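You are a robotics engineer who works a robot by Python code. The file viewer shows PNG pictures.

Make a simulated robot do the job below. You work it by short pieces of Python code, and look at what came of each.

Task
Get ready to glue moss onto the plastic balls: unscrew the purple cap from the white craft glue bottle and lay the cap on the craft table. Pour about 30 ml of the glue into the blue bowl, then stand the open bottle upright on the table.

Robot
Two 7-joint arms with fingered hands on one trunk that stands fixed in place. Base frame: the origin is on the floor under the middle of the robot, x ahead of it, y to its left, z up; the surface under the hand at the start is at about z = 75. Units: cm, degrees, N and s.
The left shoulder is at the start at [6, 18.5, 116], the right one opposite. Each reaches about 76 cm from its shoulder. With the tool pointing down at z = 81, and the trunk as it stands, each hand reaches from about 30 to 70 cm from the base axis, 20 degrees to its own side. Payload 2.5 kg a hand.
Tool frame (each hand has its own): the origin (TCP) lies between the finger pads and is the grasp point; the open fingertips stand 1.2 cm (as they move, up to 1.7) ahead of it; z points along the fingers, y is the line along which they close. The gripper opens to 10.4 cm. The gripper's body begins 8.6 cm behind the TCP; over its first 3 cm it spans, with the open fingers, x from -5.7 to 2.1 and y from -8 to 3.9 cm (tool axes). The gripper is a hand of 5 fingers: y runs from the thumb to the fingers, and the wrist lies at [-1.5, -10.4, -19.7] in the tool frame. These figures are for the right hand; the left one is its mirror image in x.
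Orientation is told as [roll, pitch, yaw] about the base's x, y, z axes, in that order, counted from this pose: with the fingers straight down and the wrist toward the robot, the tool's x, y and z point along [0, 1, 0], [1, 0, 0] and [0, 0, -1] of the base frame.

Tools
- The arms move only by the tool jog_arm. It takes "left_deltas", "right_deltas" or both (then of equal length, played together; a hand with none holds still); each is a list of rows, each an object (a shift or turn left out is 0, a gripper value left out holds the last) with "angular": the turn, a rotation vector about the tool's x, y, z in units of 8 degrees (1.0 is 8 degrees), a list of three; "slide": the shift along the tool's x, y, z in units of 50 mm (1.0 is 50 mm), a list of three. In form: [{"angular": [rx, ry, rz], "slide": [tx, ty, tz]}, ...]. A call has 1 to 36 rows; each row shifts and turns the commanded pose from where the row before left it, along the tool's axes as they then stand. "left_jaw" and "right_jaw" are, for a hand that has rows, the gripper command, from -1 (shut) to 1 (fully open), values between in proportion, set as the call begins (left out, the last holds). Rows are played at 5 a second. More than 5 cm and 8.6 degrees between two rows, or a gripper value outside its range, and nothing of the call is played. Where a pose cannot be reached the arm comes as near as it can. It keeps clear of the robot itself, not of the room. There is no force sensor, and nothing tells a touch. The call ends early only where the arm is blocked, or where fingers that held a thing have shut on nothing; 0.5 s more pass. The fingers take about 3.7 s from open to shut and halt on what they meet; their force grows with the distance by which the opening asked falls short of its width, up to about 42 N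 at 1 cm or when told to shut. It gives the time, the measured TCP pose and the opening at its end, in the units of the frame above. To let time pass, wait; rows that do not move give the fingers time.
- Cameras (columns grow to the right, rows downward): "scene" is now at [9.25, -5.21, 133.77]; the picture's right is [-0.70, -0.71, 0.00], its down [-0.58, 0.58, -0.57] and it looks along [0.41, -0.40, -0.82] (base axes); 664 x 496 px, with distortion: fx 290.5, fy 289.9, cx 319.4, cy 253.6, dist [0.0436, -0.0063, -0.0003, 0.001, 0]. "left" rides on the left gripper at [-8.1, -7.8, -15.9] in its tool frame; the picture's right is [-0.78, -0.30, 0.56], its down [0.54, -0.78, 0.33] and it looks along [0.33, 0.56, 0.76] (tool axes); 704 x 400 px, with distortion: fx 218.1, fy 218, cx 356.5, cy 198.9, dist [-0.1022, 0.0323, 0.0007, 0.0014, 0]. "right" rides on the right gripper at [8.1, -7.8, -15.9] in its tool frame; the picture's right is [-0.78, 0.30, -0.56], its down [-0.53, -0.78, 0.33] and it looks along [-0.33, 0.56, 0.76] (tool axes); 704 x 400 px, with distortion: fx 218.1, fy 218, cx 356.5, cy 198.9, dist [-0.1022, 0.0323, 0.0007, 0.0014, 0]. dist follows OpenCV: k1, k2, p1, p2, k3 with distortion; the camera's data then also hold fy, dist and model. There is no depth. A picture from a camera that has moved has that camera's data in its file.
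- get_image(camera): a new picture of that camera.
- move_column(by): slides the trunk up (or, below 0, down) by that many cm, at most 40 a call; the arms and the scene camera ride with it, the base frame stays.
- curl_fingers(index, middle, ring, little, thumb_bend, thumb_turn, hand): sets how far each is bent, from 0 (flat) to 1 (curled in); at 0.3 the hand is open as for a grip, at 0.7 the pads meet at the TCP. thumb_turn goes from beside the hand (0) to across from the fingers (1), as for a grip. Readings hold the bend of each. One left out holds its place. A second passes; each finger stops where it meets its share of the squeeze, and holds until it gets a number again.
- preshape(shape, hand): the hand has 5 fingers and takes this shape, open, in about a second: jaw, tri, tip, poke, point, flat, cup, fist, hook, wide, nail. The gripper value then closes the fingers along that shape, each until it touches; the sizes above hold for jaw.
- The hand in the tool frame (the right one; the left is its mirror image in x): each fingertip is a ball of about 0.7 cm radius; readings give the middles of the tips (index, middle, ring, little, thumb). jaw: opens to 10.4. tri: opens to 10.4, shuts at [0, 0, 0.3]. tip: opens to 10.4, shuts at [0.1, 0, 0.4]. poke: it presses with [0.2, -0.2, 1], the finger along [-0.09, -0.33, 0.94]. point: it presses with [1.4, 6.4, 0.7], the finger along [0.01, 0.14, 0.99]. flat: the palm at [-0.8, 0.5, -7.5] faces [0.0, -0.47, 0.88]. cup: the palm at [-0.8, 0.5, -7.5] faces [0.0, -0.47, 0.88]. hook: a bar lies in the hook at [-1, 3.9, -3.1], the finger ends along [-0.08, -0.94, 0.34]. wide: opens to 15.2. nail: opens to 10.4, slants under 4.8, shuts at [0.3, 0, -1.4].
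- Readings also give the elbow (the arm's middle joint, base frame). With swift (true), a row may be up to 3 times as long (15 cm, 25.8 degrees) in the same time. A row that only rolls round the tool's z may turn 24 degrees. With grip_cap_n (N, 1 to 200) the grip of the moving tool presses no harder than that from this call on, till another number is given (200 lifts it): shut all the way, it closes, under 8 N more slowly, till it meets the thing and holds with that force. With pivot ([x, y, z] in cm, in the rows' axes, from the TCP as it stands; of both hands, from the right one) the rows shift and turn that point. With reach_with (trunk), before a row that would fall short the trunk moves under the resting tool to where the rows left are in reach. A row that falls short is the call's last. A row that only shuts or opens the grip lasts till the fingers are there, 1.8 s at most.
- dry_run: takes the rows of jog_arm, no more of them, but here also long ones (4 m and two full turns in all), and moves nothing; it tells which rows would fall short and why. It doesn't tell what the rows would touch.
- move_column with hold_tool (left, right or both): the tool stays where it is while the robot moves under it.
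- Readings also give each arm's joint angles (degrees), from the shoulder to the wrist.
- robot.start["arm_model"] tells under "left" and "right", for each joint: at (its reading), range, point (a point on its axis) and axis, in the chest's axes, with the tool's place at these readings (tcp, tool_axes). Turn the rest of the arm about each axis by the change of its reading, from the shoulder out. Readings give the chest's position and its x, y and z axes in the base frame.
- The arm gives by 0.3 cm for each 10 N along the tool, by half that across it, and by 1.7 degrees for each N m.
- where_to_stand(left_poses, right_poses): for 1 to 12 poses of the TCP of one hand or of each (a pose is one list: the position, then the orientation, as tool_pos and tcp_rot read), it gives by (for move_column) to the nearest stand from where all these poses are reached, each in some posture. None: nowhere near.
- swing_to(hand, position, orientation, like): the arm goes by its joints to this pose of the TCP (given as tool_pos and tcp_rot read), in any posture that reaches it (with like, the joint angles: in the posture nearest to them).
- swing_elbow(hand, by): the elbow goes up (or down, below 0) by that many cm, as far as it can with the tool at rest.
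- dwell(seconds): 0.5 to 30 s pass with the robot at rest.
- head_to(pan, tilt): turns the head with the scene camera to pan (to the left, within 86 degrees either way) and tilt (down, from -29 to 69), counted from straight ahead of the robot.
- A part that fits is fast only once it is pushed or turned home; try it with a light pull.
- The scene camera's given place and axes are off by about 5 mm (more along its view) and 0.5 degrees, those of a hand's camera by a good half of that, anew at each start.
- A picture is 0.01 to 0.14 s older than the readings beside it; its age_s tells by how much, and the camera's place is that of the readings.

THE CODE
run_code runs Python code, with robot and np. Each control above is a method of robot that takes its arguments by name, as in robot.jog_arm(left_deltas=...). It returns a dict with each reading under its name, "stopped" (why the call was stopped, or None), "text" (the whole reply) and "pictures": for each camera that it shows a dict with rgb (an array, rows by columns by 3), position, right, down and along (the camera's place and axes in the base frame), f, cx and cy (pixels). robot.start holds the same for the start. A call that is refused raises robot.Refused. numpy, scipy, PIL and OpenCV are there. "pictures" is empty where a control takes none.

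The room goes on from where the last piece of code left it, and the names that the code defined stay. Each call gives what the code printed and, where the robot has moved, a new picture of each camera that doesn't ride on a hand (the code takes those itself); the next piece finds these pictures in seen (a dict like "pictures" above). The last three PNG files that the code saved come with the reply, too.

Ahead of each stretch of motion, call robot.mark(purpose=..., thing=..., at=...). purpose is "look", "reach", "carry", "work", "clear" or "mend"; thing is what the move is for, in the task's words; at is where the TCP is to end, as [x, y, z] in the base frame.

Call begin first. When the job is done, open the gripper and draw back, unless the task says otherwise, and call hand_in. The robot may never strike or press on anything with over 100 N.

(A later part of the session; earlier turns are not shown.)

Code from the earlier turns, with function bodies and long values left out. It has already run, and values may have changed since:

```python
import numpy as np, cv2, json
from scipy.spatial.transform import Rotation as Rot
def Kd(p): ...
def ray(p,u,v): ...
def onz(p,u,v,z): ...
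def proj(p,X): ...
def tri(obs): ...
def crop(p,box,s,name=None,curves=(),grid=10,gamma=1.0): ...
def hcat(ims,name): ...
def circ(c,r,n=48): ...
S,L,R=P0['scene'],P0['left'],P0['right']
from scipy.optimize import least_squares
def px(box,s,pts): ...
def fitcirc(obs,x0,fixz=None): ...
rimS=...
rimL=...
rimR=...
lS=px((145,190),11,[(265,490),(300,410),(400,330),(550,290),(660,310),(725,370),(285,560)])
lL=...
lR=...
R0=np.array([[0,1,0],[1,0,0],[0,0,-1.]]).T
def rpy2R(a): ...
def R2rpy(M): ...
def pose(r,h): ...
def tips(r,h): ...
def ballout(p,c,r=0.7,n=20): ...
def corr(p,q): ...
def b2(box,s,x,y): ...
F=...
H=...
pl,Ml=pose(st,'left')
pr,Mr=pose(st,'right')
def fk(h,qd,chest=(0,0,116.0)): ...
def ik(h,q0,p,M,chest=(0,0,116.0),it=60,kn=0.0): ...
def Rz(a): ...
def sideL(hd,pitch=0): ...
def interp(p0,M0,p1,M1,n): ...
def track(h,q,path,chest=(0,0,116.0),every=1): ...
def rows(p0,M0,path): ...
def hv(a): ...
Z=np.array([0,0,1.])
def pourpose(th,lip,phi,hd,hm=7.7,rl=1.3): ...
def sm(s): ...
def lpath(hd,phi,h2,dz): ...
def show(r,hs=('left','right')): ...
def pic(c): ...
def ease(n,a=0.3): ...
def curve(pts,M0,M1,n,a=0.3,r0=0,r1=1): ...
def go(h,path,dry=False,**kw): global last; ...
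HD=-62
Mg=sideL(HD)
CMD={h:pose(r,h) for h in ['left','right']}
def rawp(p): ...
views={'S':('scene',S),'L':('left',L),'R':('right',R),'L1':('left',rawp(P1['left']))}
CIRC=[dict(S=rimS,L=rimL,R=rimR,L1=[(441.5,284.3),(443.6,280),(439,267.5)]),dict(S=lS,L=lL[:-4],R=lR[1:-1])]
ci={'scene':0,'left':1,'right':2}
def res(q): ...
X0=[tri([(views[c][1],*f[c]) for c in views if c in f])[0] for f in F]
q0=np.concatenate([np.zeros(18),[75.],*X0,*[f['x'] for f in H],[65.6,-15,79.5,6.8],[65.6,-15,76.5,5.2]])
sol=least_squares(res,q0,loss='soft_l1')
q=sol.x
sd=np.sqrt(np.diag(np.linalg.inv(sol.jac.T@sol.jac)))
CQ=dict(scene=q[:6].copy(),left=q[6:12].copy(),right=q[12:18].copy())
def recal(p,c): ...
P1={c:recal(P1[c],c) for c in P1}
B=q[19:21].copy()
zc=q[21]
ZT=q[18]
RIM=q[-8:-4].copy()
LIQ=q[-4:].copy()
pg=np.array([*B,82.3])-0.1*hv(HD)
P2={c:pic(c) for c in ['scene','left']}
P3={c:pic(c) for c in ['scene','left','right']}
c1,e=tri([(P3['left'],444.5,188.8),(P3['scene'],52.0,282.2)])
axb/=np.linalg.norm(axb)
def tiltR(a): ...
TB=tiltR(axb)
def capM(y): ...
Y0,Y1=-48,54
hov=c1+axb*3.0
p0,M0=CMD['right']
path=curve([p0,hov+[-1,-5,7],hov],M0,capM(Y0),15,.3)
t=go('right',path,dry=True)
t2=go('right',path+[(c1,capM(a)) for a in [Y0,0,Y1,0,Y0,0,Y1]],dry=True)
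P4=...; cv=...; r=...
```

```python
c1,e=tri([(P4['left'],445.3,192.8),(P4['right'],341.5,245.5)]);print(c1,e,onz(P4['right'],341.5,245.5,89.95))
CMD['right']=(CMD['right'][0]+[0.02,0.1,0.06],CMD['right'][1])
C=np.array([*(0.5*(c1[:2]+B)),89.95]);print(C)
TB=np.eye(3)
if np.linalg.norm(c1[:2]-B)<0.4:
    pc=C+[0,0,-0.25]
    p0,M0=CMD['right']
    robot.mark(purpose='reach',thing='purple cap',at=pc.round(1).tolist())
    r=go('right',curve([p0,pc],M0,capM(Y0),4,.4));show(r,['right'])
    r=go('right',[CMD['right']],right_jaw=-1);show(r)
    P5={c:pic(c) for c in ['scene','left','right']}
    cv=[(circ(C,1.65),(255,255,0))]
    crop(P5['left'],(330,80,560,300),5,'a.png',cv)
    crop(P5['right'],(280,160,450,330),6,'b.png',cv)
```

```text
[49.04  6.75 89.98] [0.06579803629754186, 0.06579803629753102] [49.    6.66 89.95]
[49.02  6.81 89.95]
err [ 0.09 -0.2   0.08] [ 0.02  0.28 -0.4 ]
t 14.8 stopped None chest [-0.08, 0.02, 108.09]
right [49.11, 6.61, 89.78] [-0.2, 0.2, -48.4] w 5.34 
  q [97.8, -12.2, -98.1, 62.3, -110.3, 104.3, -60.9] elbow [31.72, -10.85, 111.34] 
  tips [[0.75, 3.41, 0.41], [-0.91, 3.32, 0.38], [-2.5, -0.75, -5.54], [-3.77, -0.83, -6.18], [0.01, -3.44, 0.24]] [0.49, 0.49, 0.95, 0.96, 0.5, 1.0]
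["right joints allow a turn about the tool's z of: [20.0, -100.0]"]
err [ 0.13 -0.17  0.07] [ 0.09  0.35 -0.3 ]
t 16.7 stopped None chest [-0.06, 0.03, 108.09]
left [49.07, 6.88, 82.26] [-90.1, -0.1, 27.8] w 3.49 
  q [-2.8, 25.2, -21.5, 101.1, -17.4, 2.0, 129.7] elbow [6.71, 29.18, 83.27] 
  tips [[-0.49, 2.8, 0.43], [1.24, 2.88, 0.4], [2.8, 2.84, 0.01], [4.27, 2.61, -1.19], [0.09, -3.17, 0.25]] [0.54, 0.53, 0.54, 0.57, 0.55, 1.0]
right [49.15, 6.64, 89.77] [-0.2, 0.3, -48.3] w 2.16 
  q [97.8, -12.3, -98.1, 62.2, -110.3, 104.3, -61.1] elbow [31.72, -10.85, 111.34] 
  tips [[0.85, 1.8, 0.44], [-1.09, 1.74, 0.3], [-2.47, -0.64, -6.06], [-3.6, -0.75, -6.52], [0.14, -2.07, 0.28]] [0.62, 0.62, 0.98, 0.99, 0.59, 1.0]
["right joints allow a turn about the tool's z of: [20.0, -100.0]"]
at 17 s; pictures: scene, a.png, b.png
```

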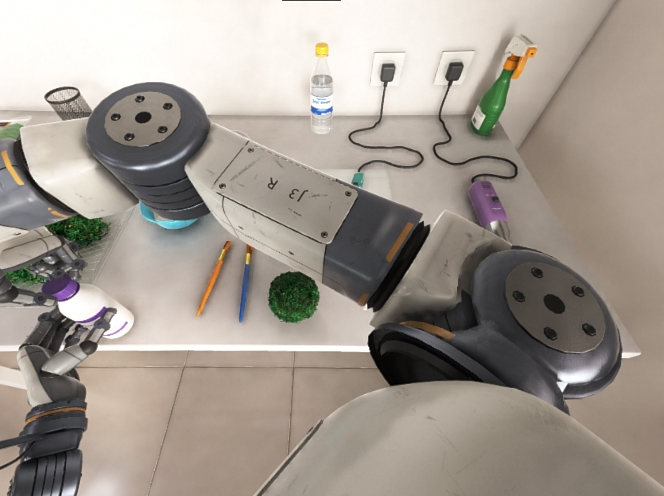

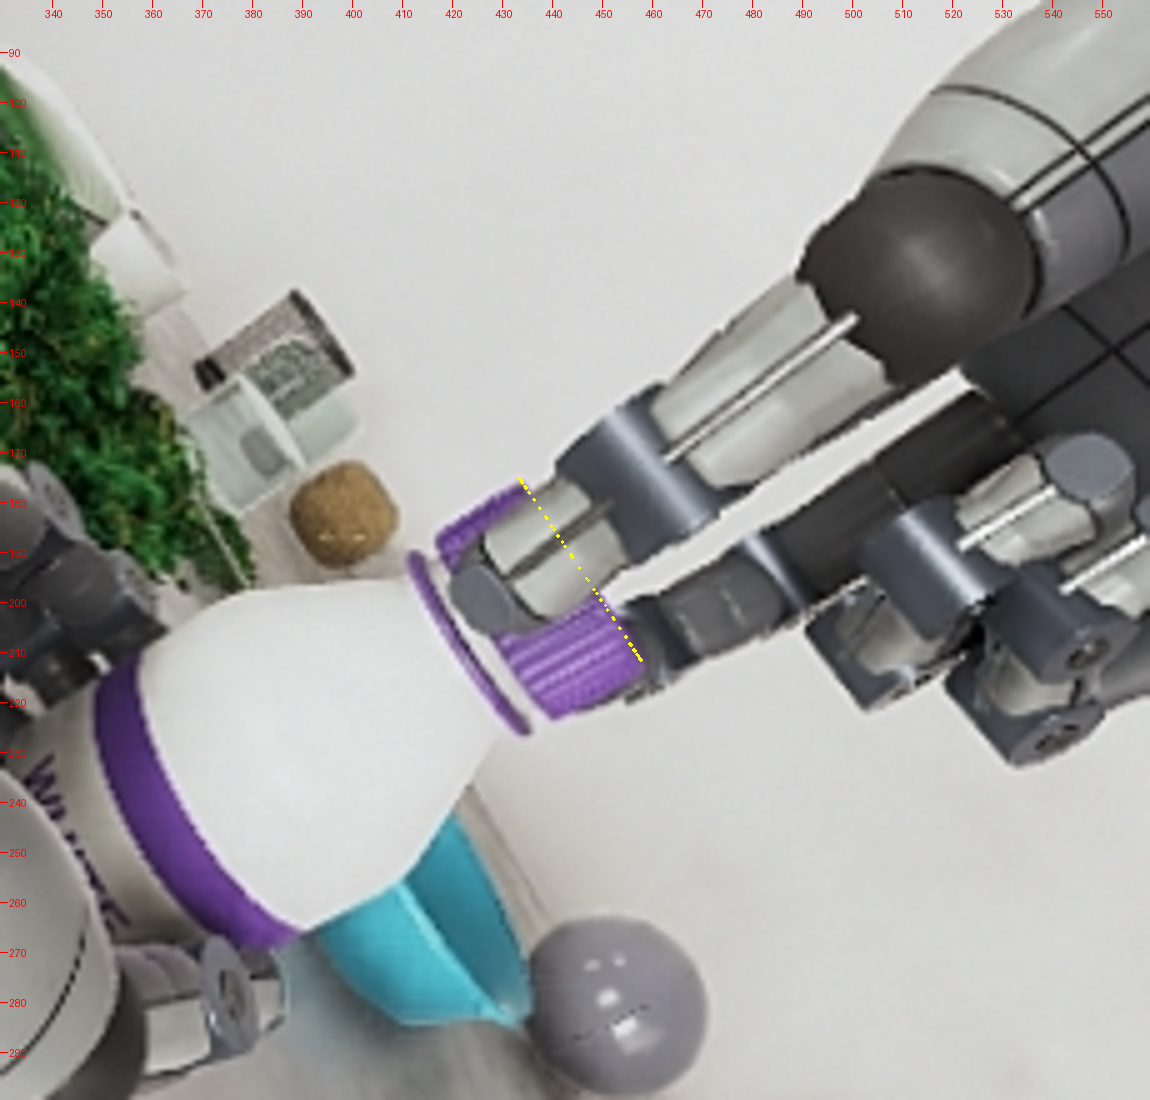

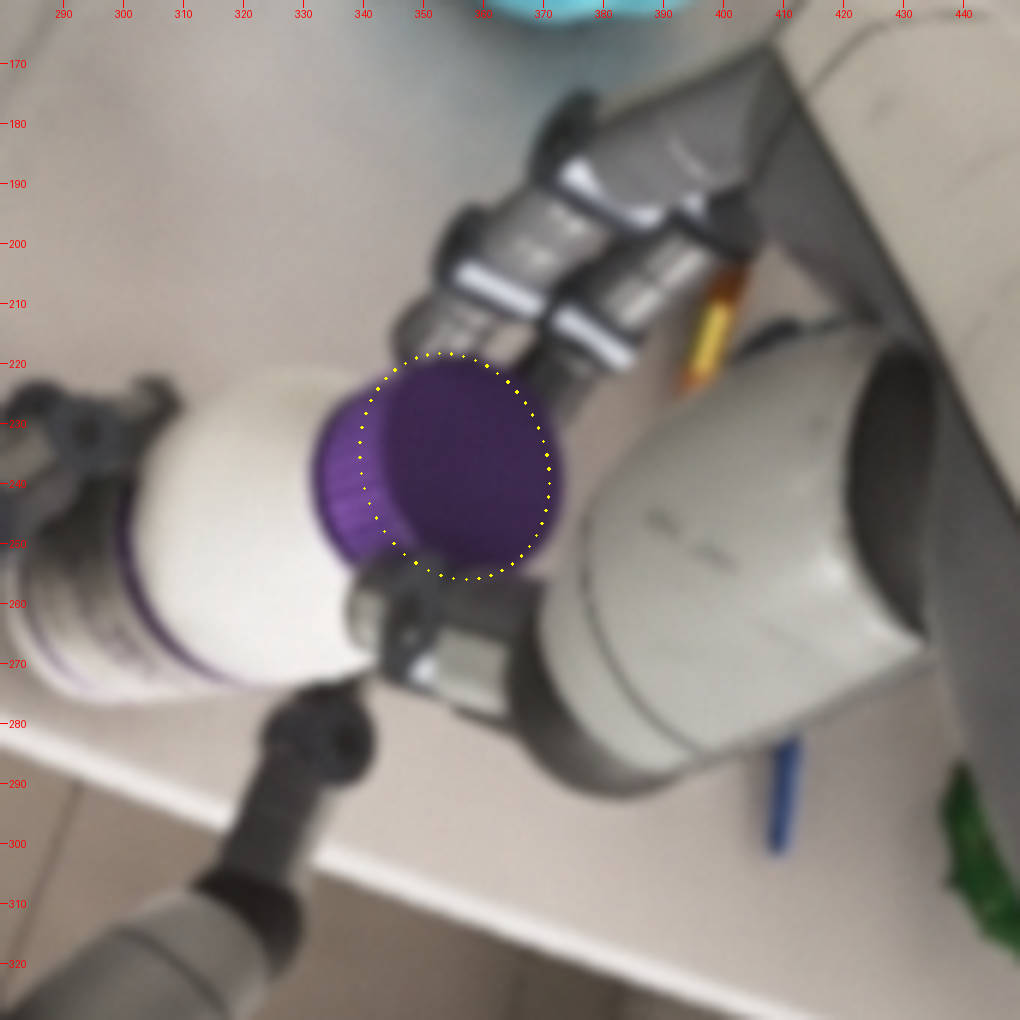

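```python
def turn(y0,y1,n,**kw):
    p=CMD['right'][0]
    return go('right',[(p,capM(y0+(y1-y0)*s)) for s in ease(n,.3)],**kw)
print(turn(Y0,Y1,11,dry=True))
robot.mark(purpose='work',thing='purple cap',at=pc.round(1).tolist())
r=turn(Y0,Y1,11);show(r)
P6={c:pic(c) for c in ['scene','left','right']}
hcat([crop(P5['left'],(320,140,500,300),5,None,cv),crop(P6['left'],(320,140,500,300),5,None,cv)],'a.png')
hcat([crop(P5['right'],(300,190,410,300),8),crop(P6['right'],(300,190,410,300),8)],'b.png')
```

```text
max step 0.0 13.200000000000019
every row is in reach
right fingertips at the last pose, as now bent (base frame): [[49.4, 8.7, 89.2], [51.0, 7.5, 89.3], [50.6, 4.7, 95.6], [51.5, 3.9, 96.1], [47.8, 5.0, 89.3]]
err [0.28 0.26 0.02] [ 0.32 -1.1  -0.01]
t 19.4 stopped None chest [0.1, 0.04, 107.94]
left [48.77, 6.54, 82.38] [-90.2, -0.5, 27.7] w 3.25 
  q [-3.1, 24.7, -21.5, 101.6, -17.9, 1.8, 129.2] elbow [6.45, 29.13, 83.09] 
  tips [[-0.48, 2.41, 0.3], [1.14, 2.59, 0.47], [2.77, 2.8, 0.03], [4.24, 2.81, -1.29], [0.8, -3.41, 0.23]] [0.58, 0.56, 0.54, 0.56, 0.58, 1.0]
right [49.3, 7.07, 89.72] [-0.7, -0.9, 54.0] w 0.57 
  q [93.4, 19.7, -92.1, 87.1, -97.8, 52.7, -163.1] elbow [31.84, -25.99, 109.37] 
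  tips [[0.51, 0.74, 0.24], [-1.05, -0.89, -0.87], [-2.53, -0.51, -6.55], [-3.7, -0.42, -6.96], [1.83, 1.94, -1.49]] [0.71, 0.78, 1.0, 1.0, 0.8, 0.94]
["right joints allow a turn about the tool's z of: [120.0, 0.0]"]
at 19 s; pictures: scene, a.png, b.png
```

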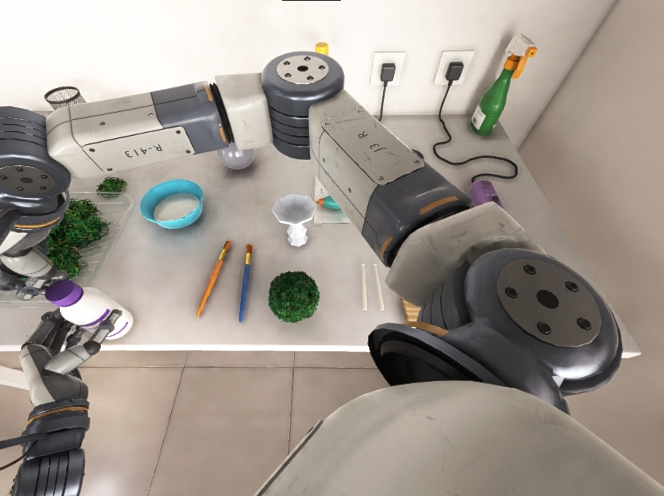

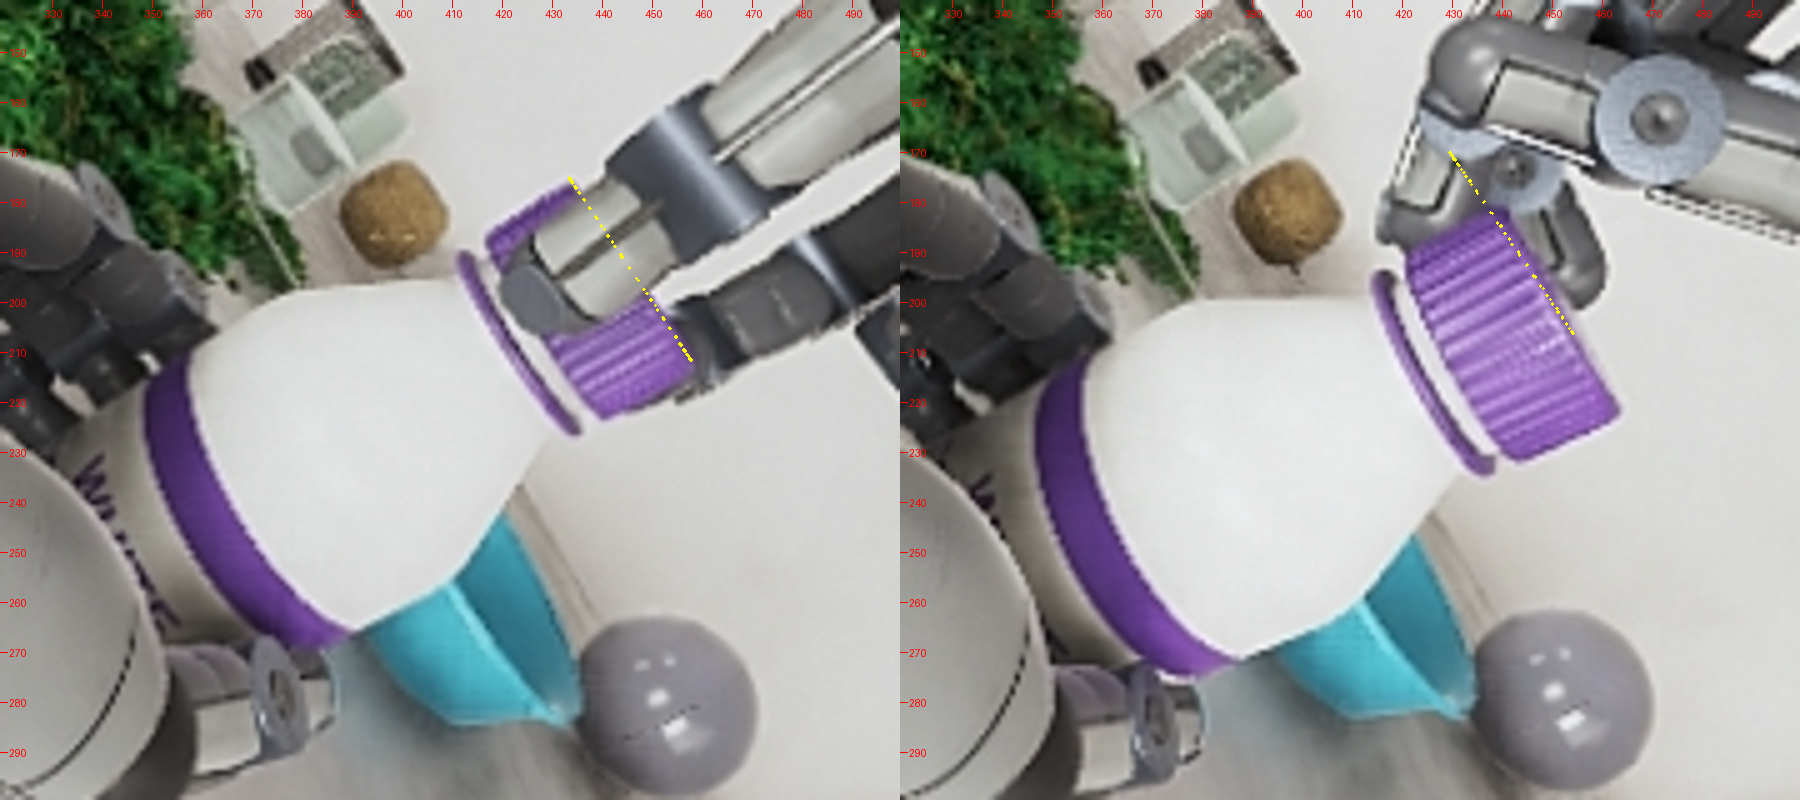

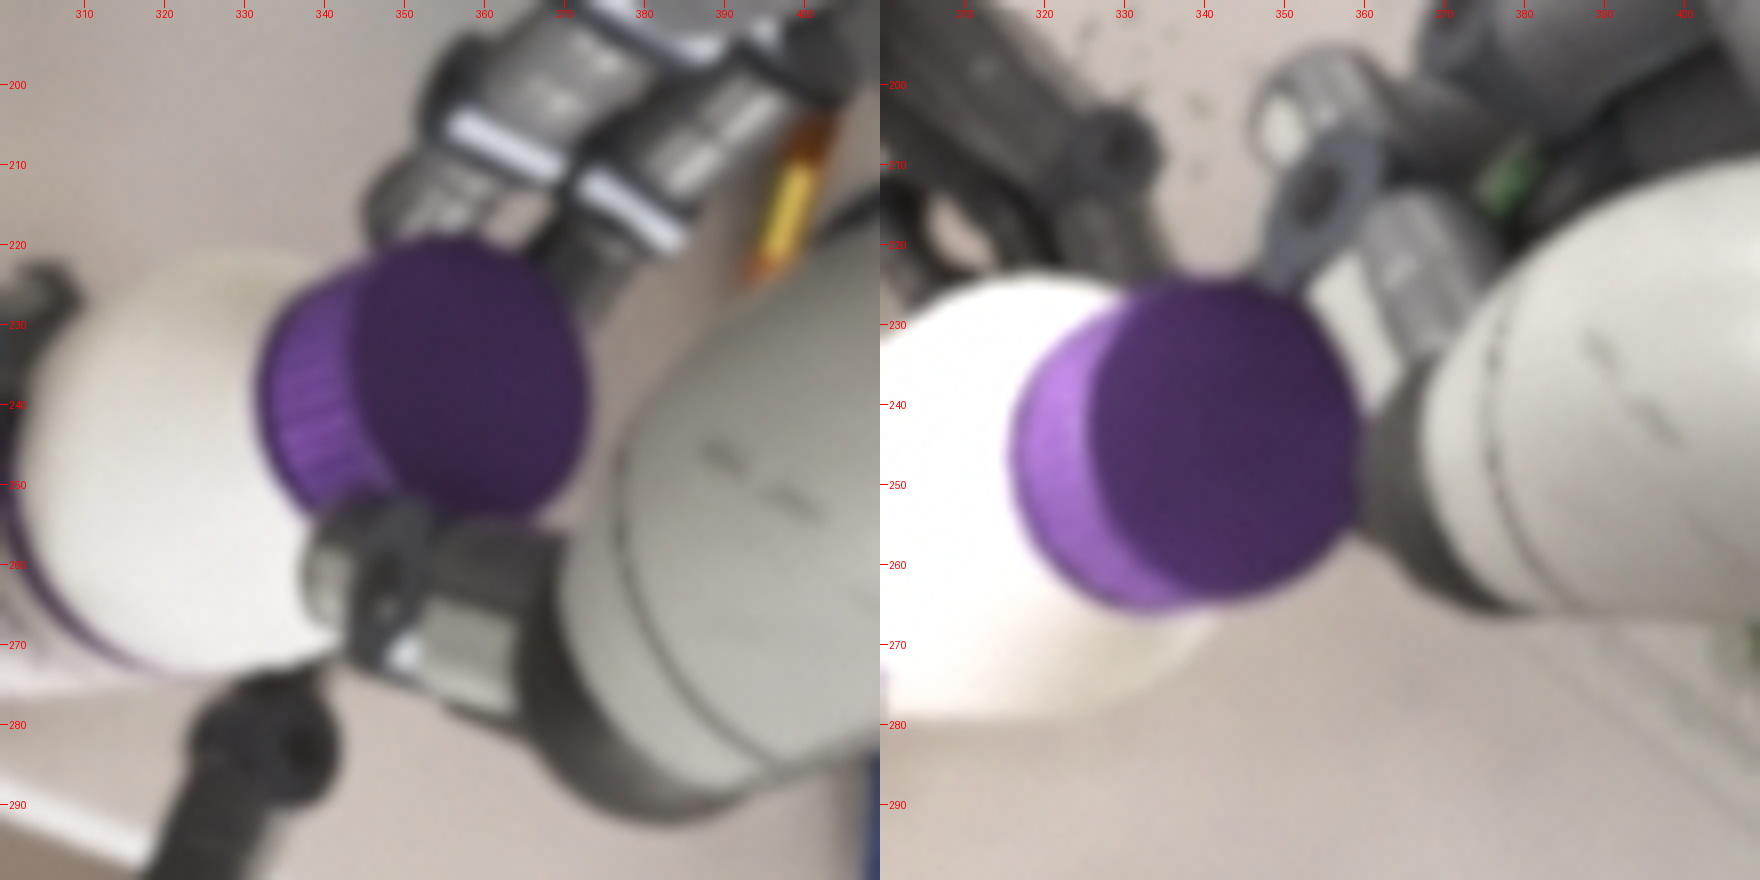

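```python
c2,e=tri([(P6['left'],451.2,201),(P6['right'],342.5,244)]);print(c2,e)
p,M=pose(r,'right');print('cap in right tool',M.T@(c2-p))
cv=[(circ(C,1.65),(255,255,0)),(circ([*B,ZT+.5],2.75),(255,0,0)),(circ(c2,1.65),(0,255,0))]
hcat([crop(P5['scene'],(0,230,150,380),6,None,cv),crop(P6['scene'],(0,230,150,380),6,None,cv)],'a.png')
crop(P6['left'],(280,80,600,330),4,'b.png',cv+[(ballout(P6['left'],c),(255,0,0)) for c in tips(r,'right')])
crop(P6['right'],(220,140,460,340),5,'c.png',cv+[(ballout(P6['right'],c),(255,0,0)) for c in tips(r,'right')])
```

```text
[47.71  6.36 90.  ] [0.035704499709758565, 0.0357044997097589]
cap in right tool [ 0.87 -1.5  -0.31]
at 19 s; pictures: a.png, b.png, c.png
```

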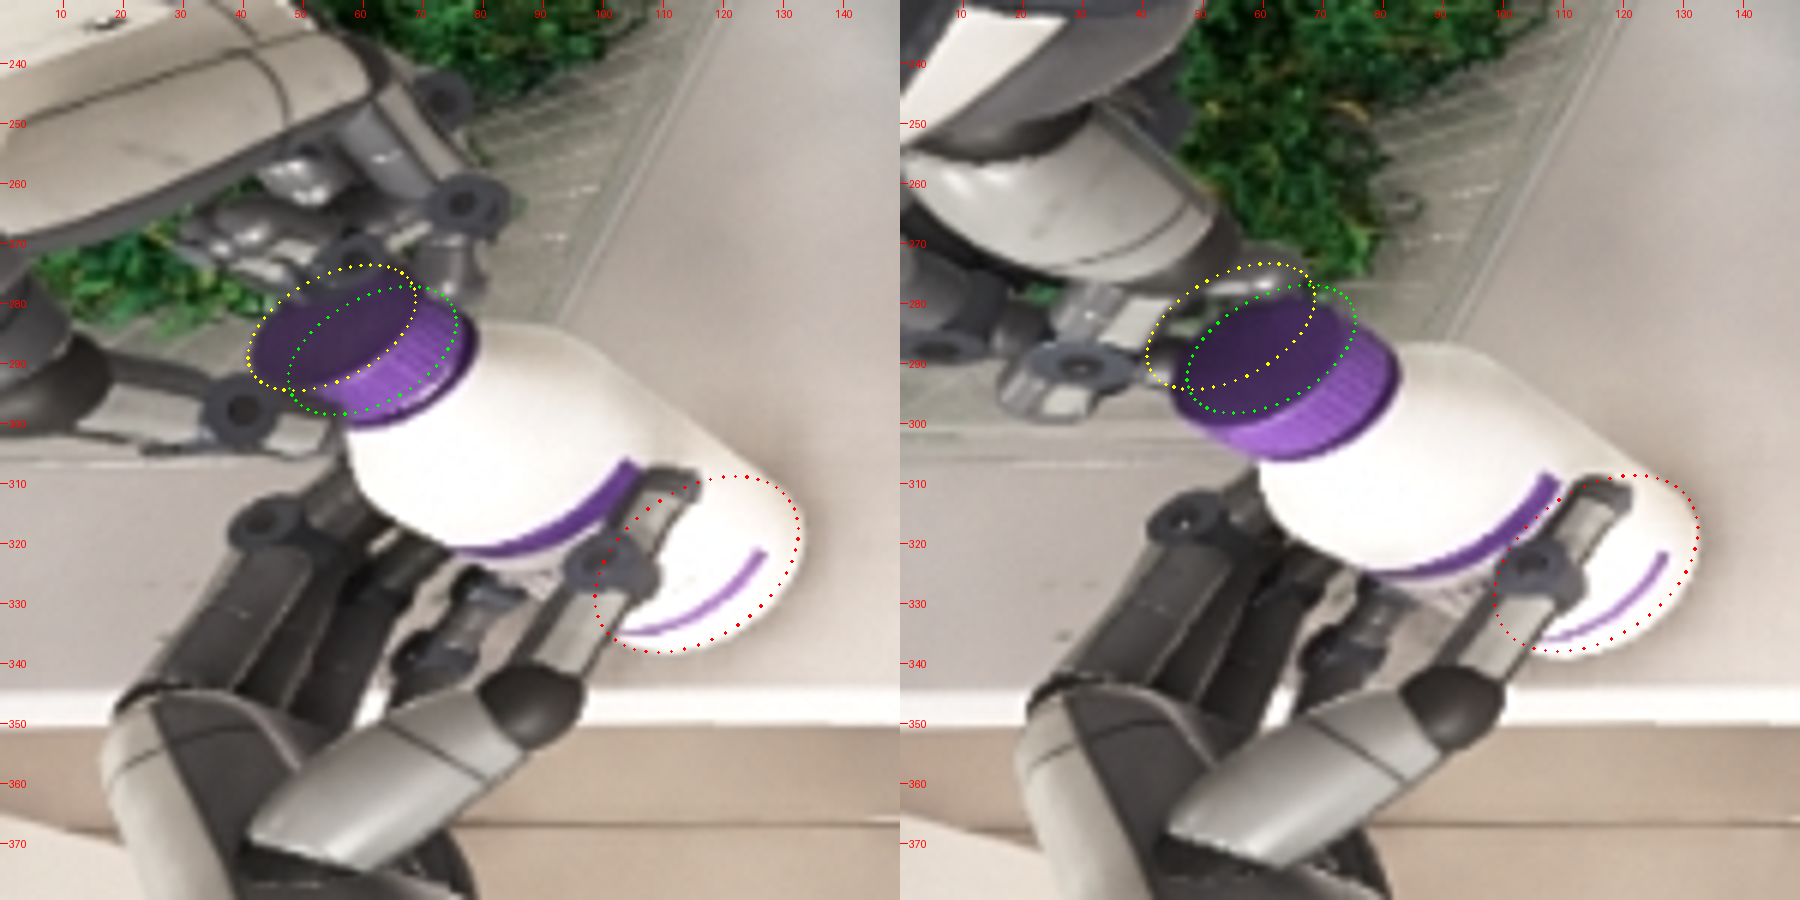

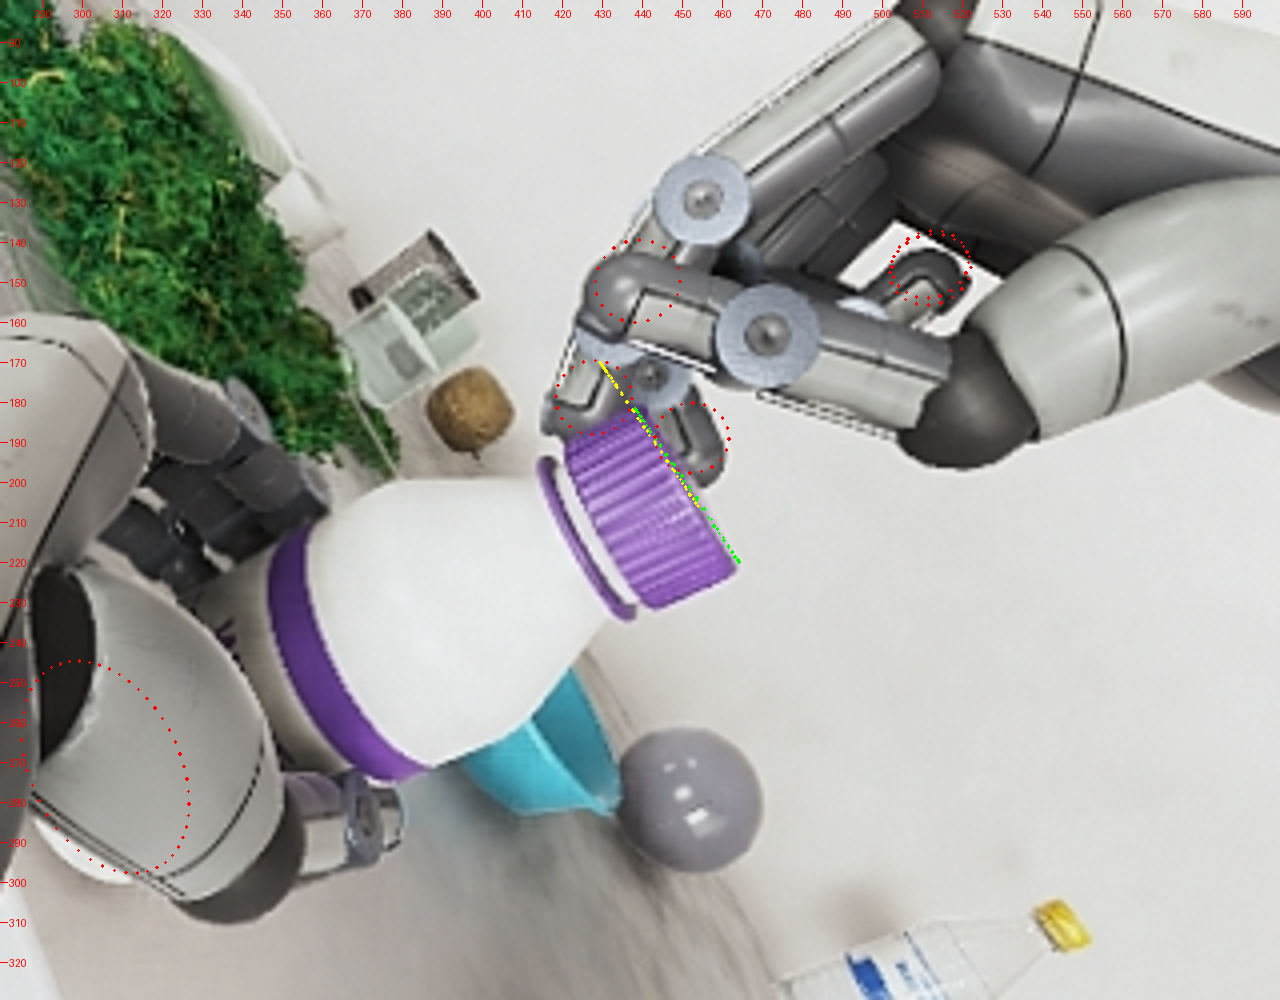

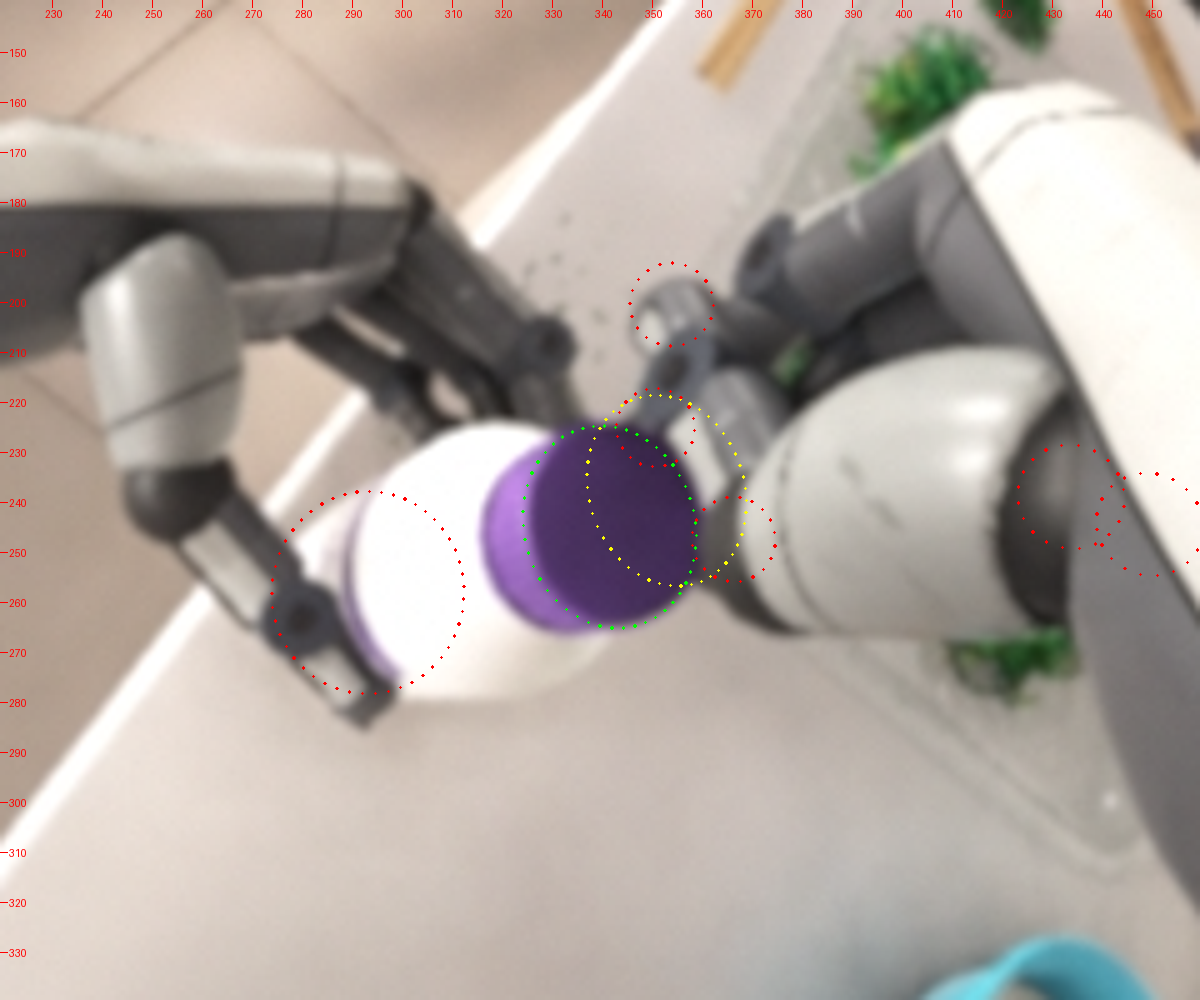

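```python
p0,M0=CMD['right']
up=pc+[0,0,2.6]
yb=M0[:,1]
path=[(p0+0.5*yb,M0),(p0+1.0*yb+0.5*Z,M0),(p0+1.1*yb+1.5*Z,M0),(p0+0.9*yb+2.3*Z,capM(Y1-4)),(up+0.45*yb,capM(Y1-12)),(up,capM(Y1-20))]
path+=[(up,capM(a)) for a in [20,4,-12,-27,-39,-46,Y0]]
print(go('right',path,dry=True))
robot.mark(purpose='mend',thing='purple cap',at=up.round(1).tolist())
r=go('right',path,right_jaw=0.05);show(r)
P7={c:pic(c) for c in ['scene','left','right']}
cv=[(circ(C,1.65),(255,255,0)),(circ([*B,ZT+.5],2.75),(255,0,0))]
hcat([crop(P4['left'],(320,140,500,300),5,None,cv),crop(P7['left'],(320,140,500,300),5,None,cv)],'a.png')
crop(P7['right'],(220,140,460,340),5,'b.png',cv)
hcat([crop(P4['left'],(400,165,470,235),12),crop(P7['left'],(400,165,470,235),12)],'c.png')
```

```text
max step 1.0049875621120892 16.0
every row is in reach
right fingertips at the last pose, as now bent (base frame): [[49.9, 6.6, 92.0], [47.6, 6.8, 93.1], [46.8, 5.4, 98.7], [45.9, 4.6, 99.2], [51.6, 6.5, 93.7]]
err [-0.1  -0.14 -0.15] [ 0.07  0.07 -0.2 ]
t 22.4 stopped None chest [0.11, 0.04, 107.98]
left [48.96, 6.81, 82.16] [-90.2, 0.0, 28.0] w 3.32 
  q [-3.1, 24.8, -21.2, 101.0, -17.6, 2.0, 129.5] elbow [6.37, 29.24, 83.15] 
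  tips [[-0.76, 2.84, 0.36], [1.14, 2.59, 0.47], [2.82, 2.63, 0.03], [4.38, 2.51, -1.18], [-0.27, -3.12, 0.31]] [0.54, 0.55, 0.56, 0.58, 0.55, 0.99]
right [48.92, 6.67, 92.15] [0.0, 0.1, -48.2] w 5.46 
  q [100.6, -12.2, -96.2, 61.8, -109.1, 106.2, -62.6] elbow [31.78, -10.94, 112.66] 
  tips [[0.88, 3.39, 0.35], [-0.98, 3.36, 0.39], [-2.5, -0.7, -5.65], [-3.69, -0.81, -6.2], [0.01, -3.51, 0.24]] [0.49, 0.49, 0.95, 0.96, 0.49, 1.0]
["right joints allow a turn about the tool's z of: [20.0, -100.0]"]
at 22 s; pictures: scene, a.png, b.png, c.png
```

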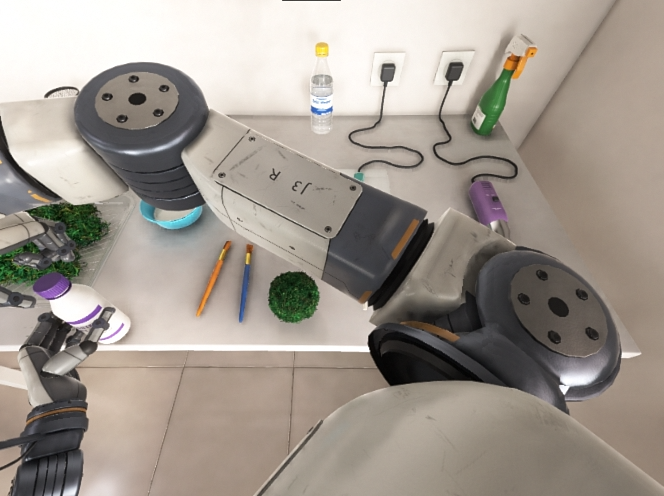

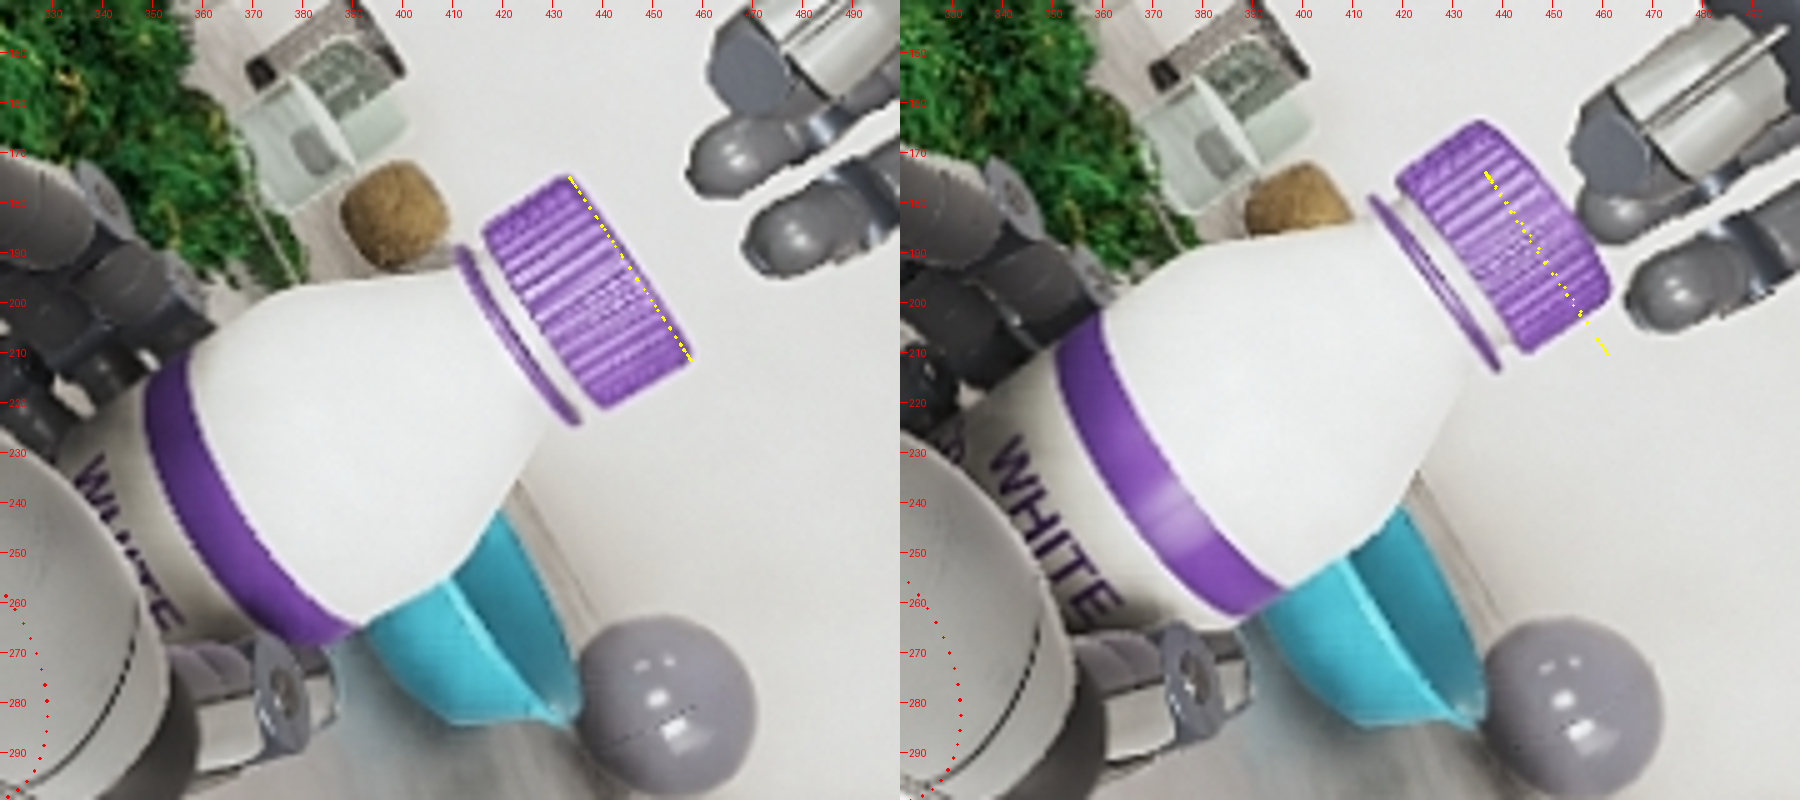

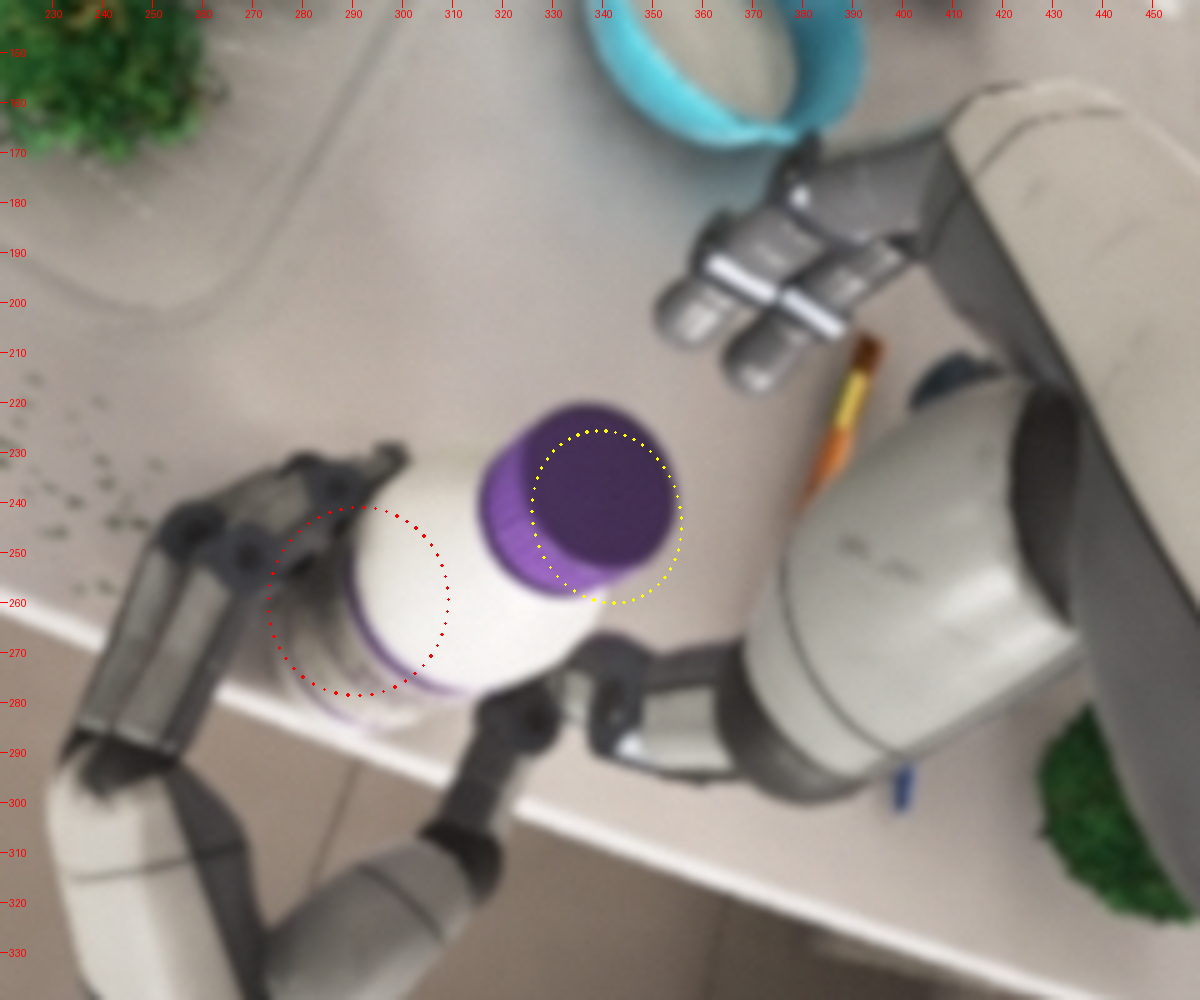

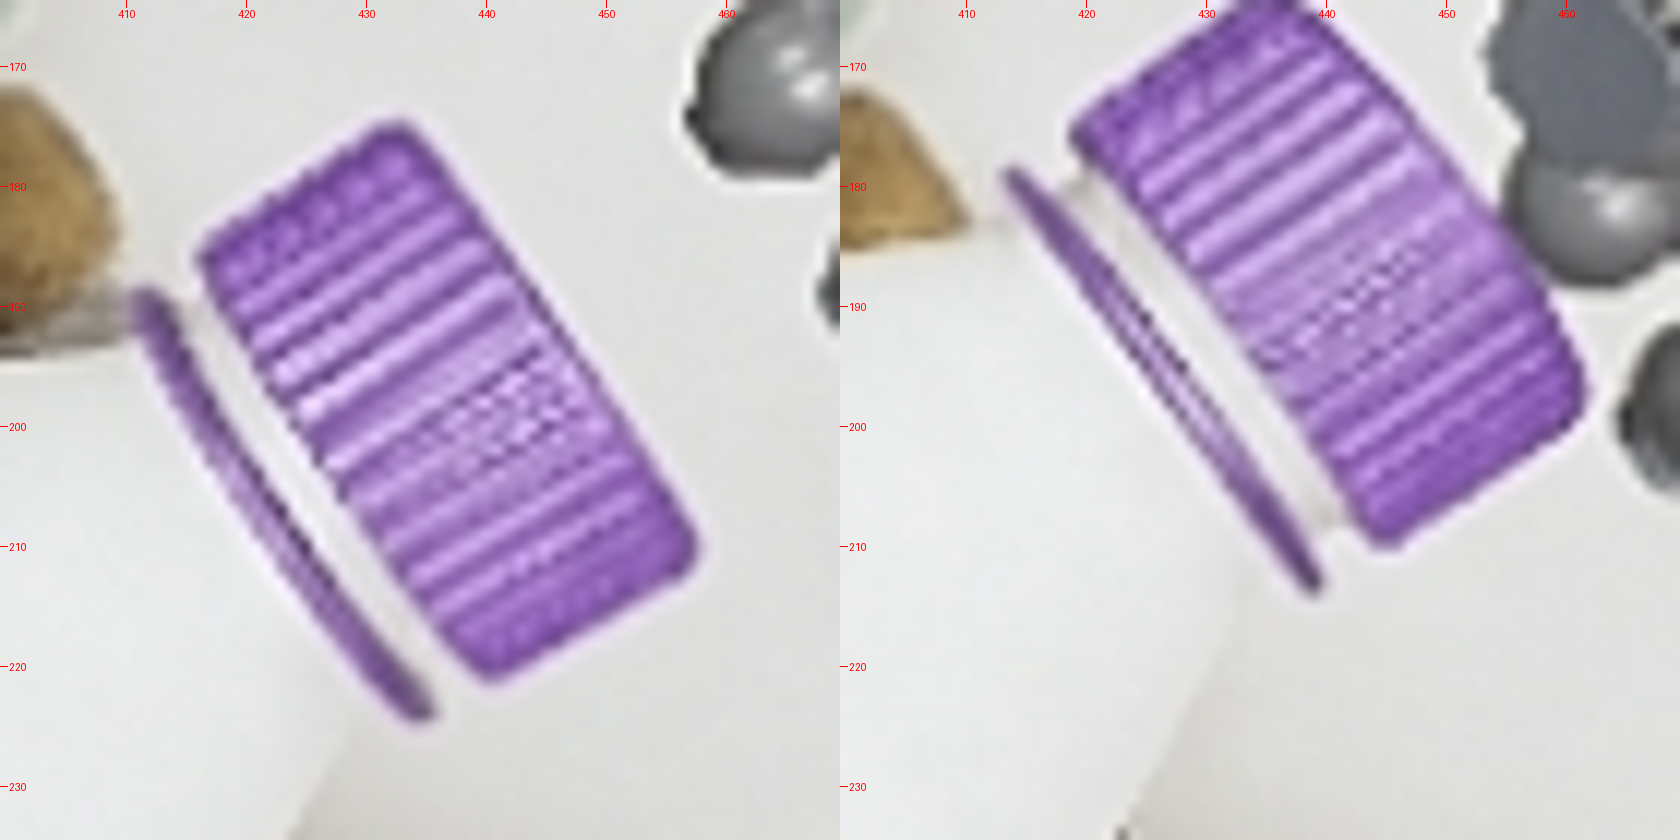

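```python
from scipy.ndimage import map_coordinates, gaussian_filter
def purp(p):
    a=p['rgb'].astype(float);return ((a[...,2]+a[...,0])/2-a[...,1])/(a.mean(2)+25)
def bcirc(base,ax,h,r,n=48):
    T=tiltR(ax) if ax[2]>0 else Rot.align_vectors([ax],[Z])[0].as_matrix()
    return base+(circ([0,0,h],r,n))@T.T
def cylhit(p,u,v,base,ax,r):
    o,d=ray(p,u,v);o=o-base;op=o-ax*(o@ax);dp=d-ax*(d@ax)
    a=dp@dp;b=op@dp;c=op@op-r*r;D=b*b-a*c
    if D<0:return None
    X=o+d*(-b-np.sqrt(D))/a;return X@ax,np.degrees(np.arctan2(X[1],X[0]))
b0=np.array([*B,ZT])
print('band',[cylhit(P1['left'],*b2((340,190),8,x,y),b0,Z,2.76) for x,y in [(480,485),(425,505),(545,590),(490,605)]])
print('stripe',[cylhit(P1['scene'],*b2((30,170),6,x,y),b0,Z,2.76) for x,y in [(575,910),(520,968),(445,822)]])
c3,e=tri([(P7['left'],448.7,181.0),(P7['right'],338.8,236.8)]);print(c3,e)
hcat([crop(P7['scene'],(20,260,150,370),8,None,gamma=2),crop(P7['right'],(260,210,370,300),8,None)],'a.png')
crop(P7['left'],(270,150,470,330),6,'b.png')
```

```text
band [(np.float64(8.664857016139603), np.float64(135.981728596728)), (np.float64(7.899475223656606), np.float64(133.82181419575437)), (np.float64(8.604916866090571), np.float64(169.14684152938173)), (np.float64(7.900363136750458), np.float64(165.586762012277))]
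stripe [(np.float64(2.237942571040442), np.float64(-141.86609856599114)), (np.float64(2.1915973063281413), np.float64(177.2383166023623)), (np.float64(8.419096838716108), np.float64(-141.97342115990386))]
[49.65  7.18 90.42] [0.04109283113776597, 0.04109283113776522]
at 22 s; pictures: a.png, b.png
```

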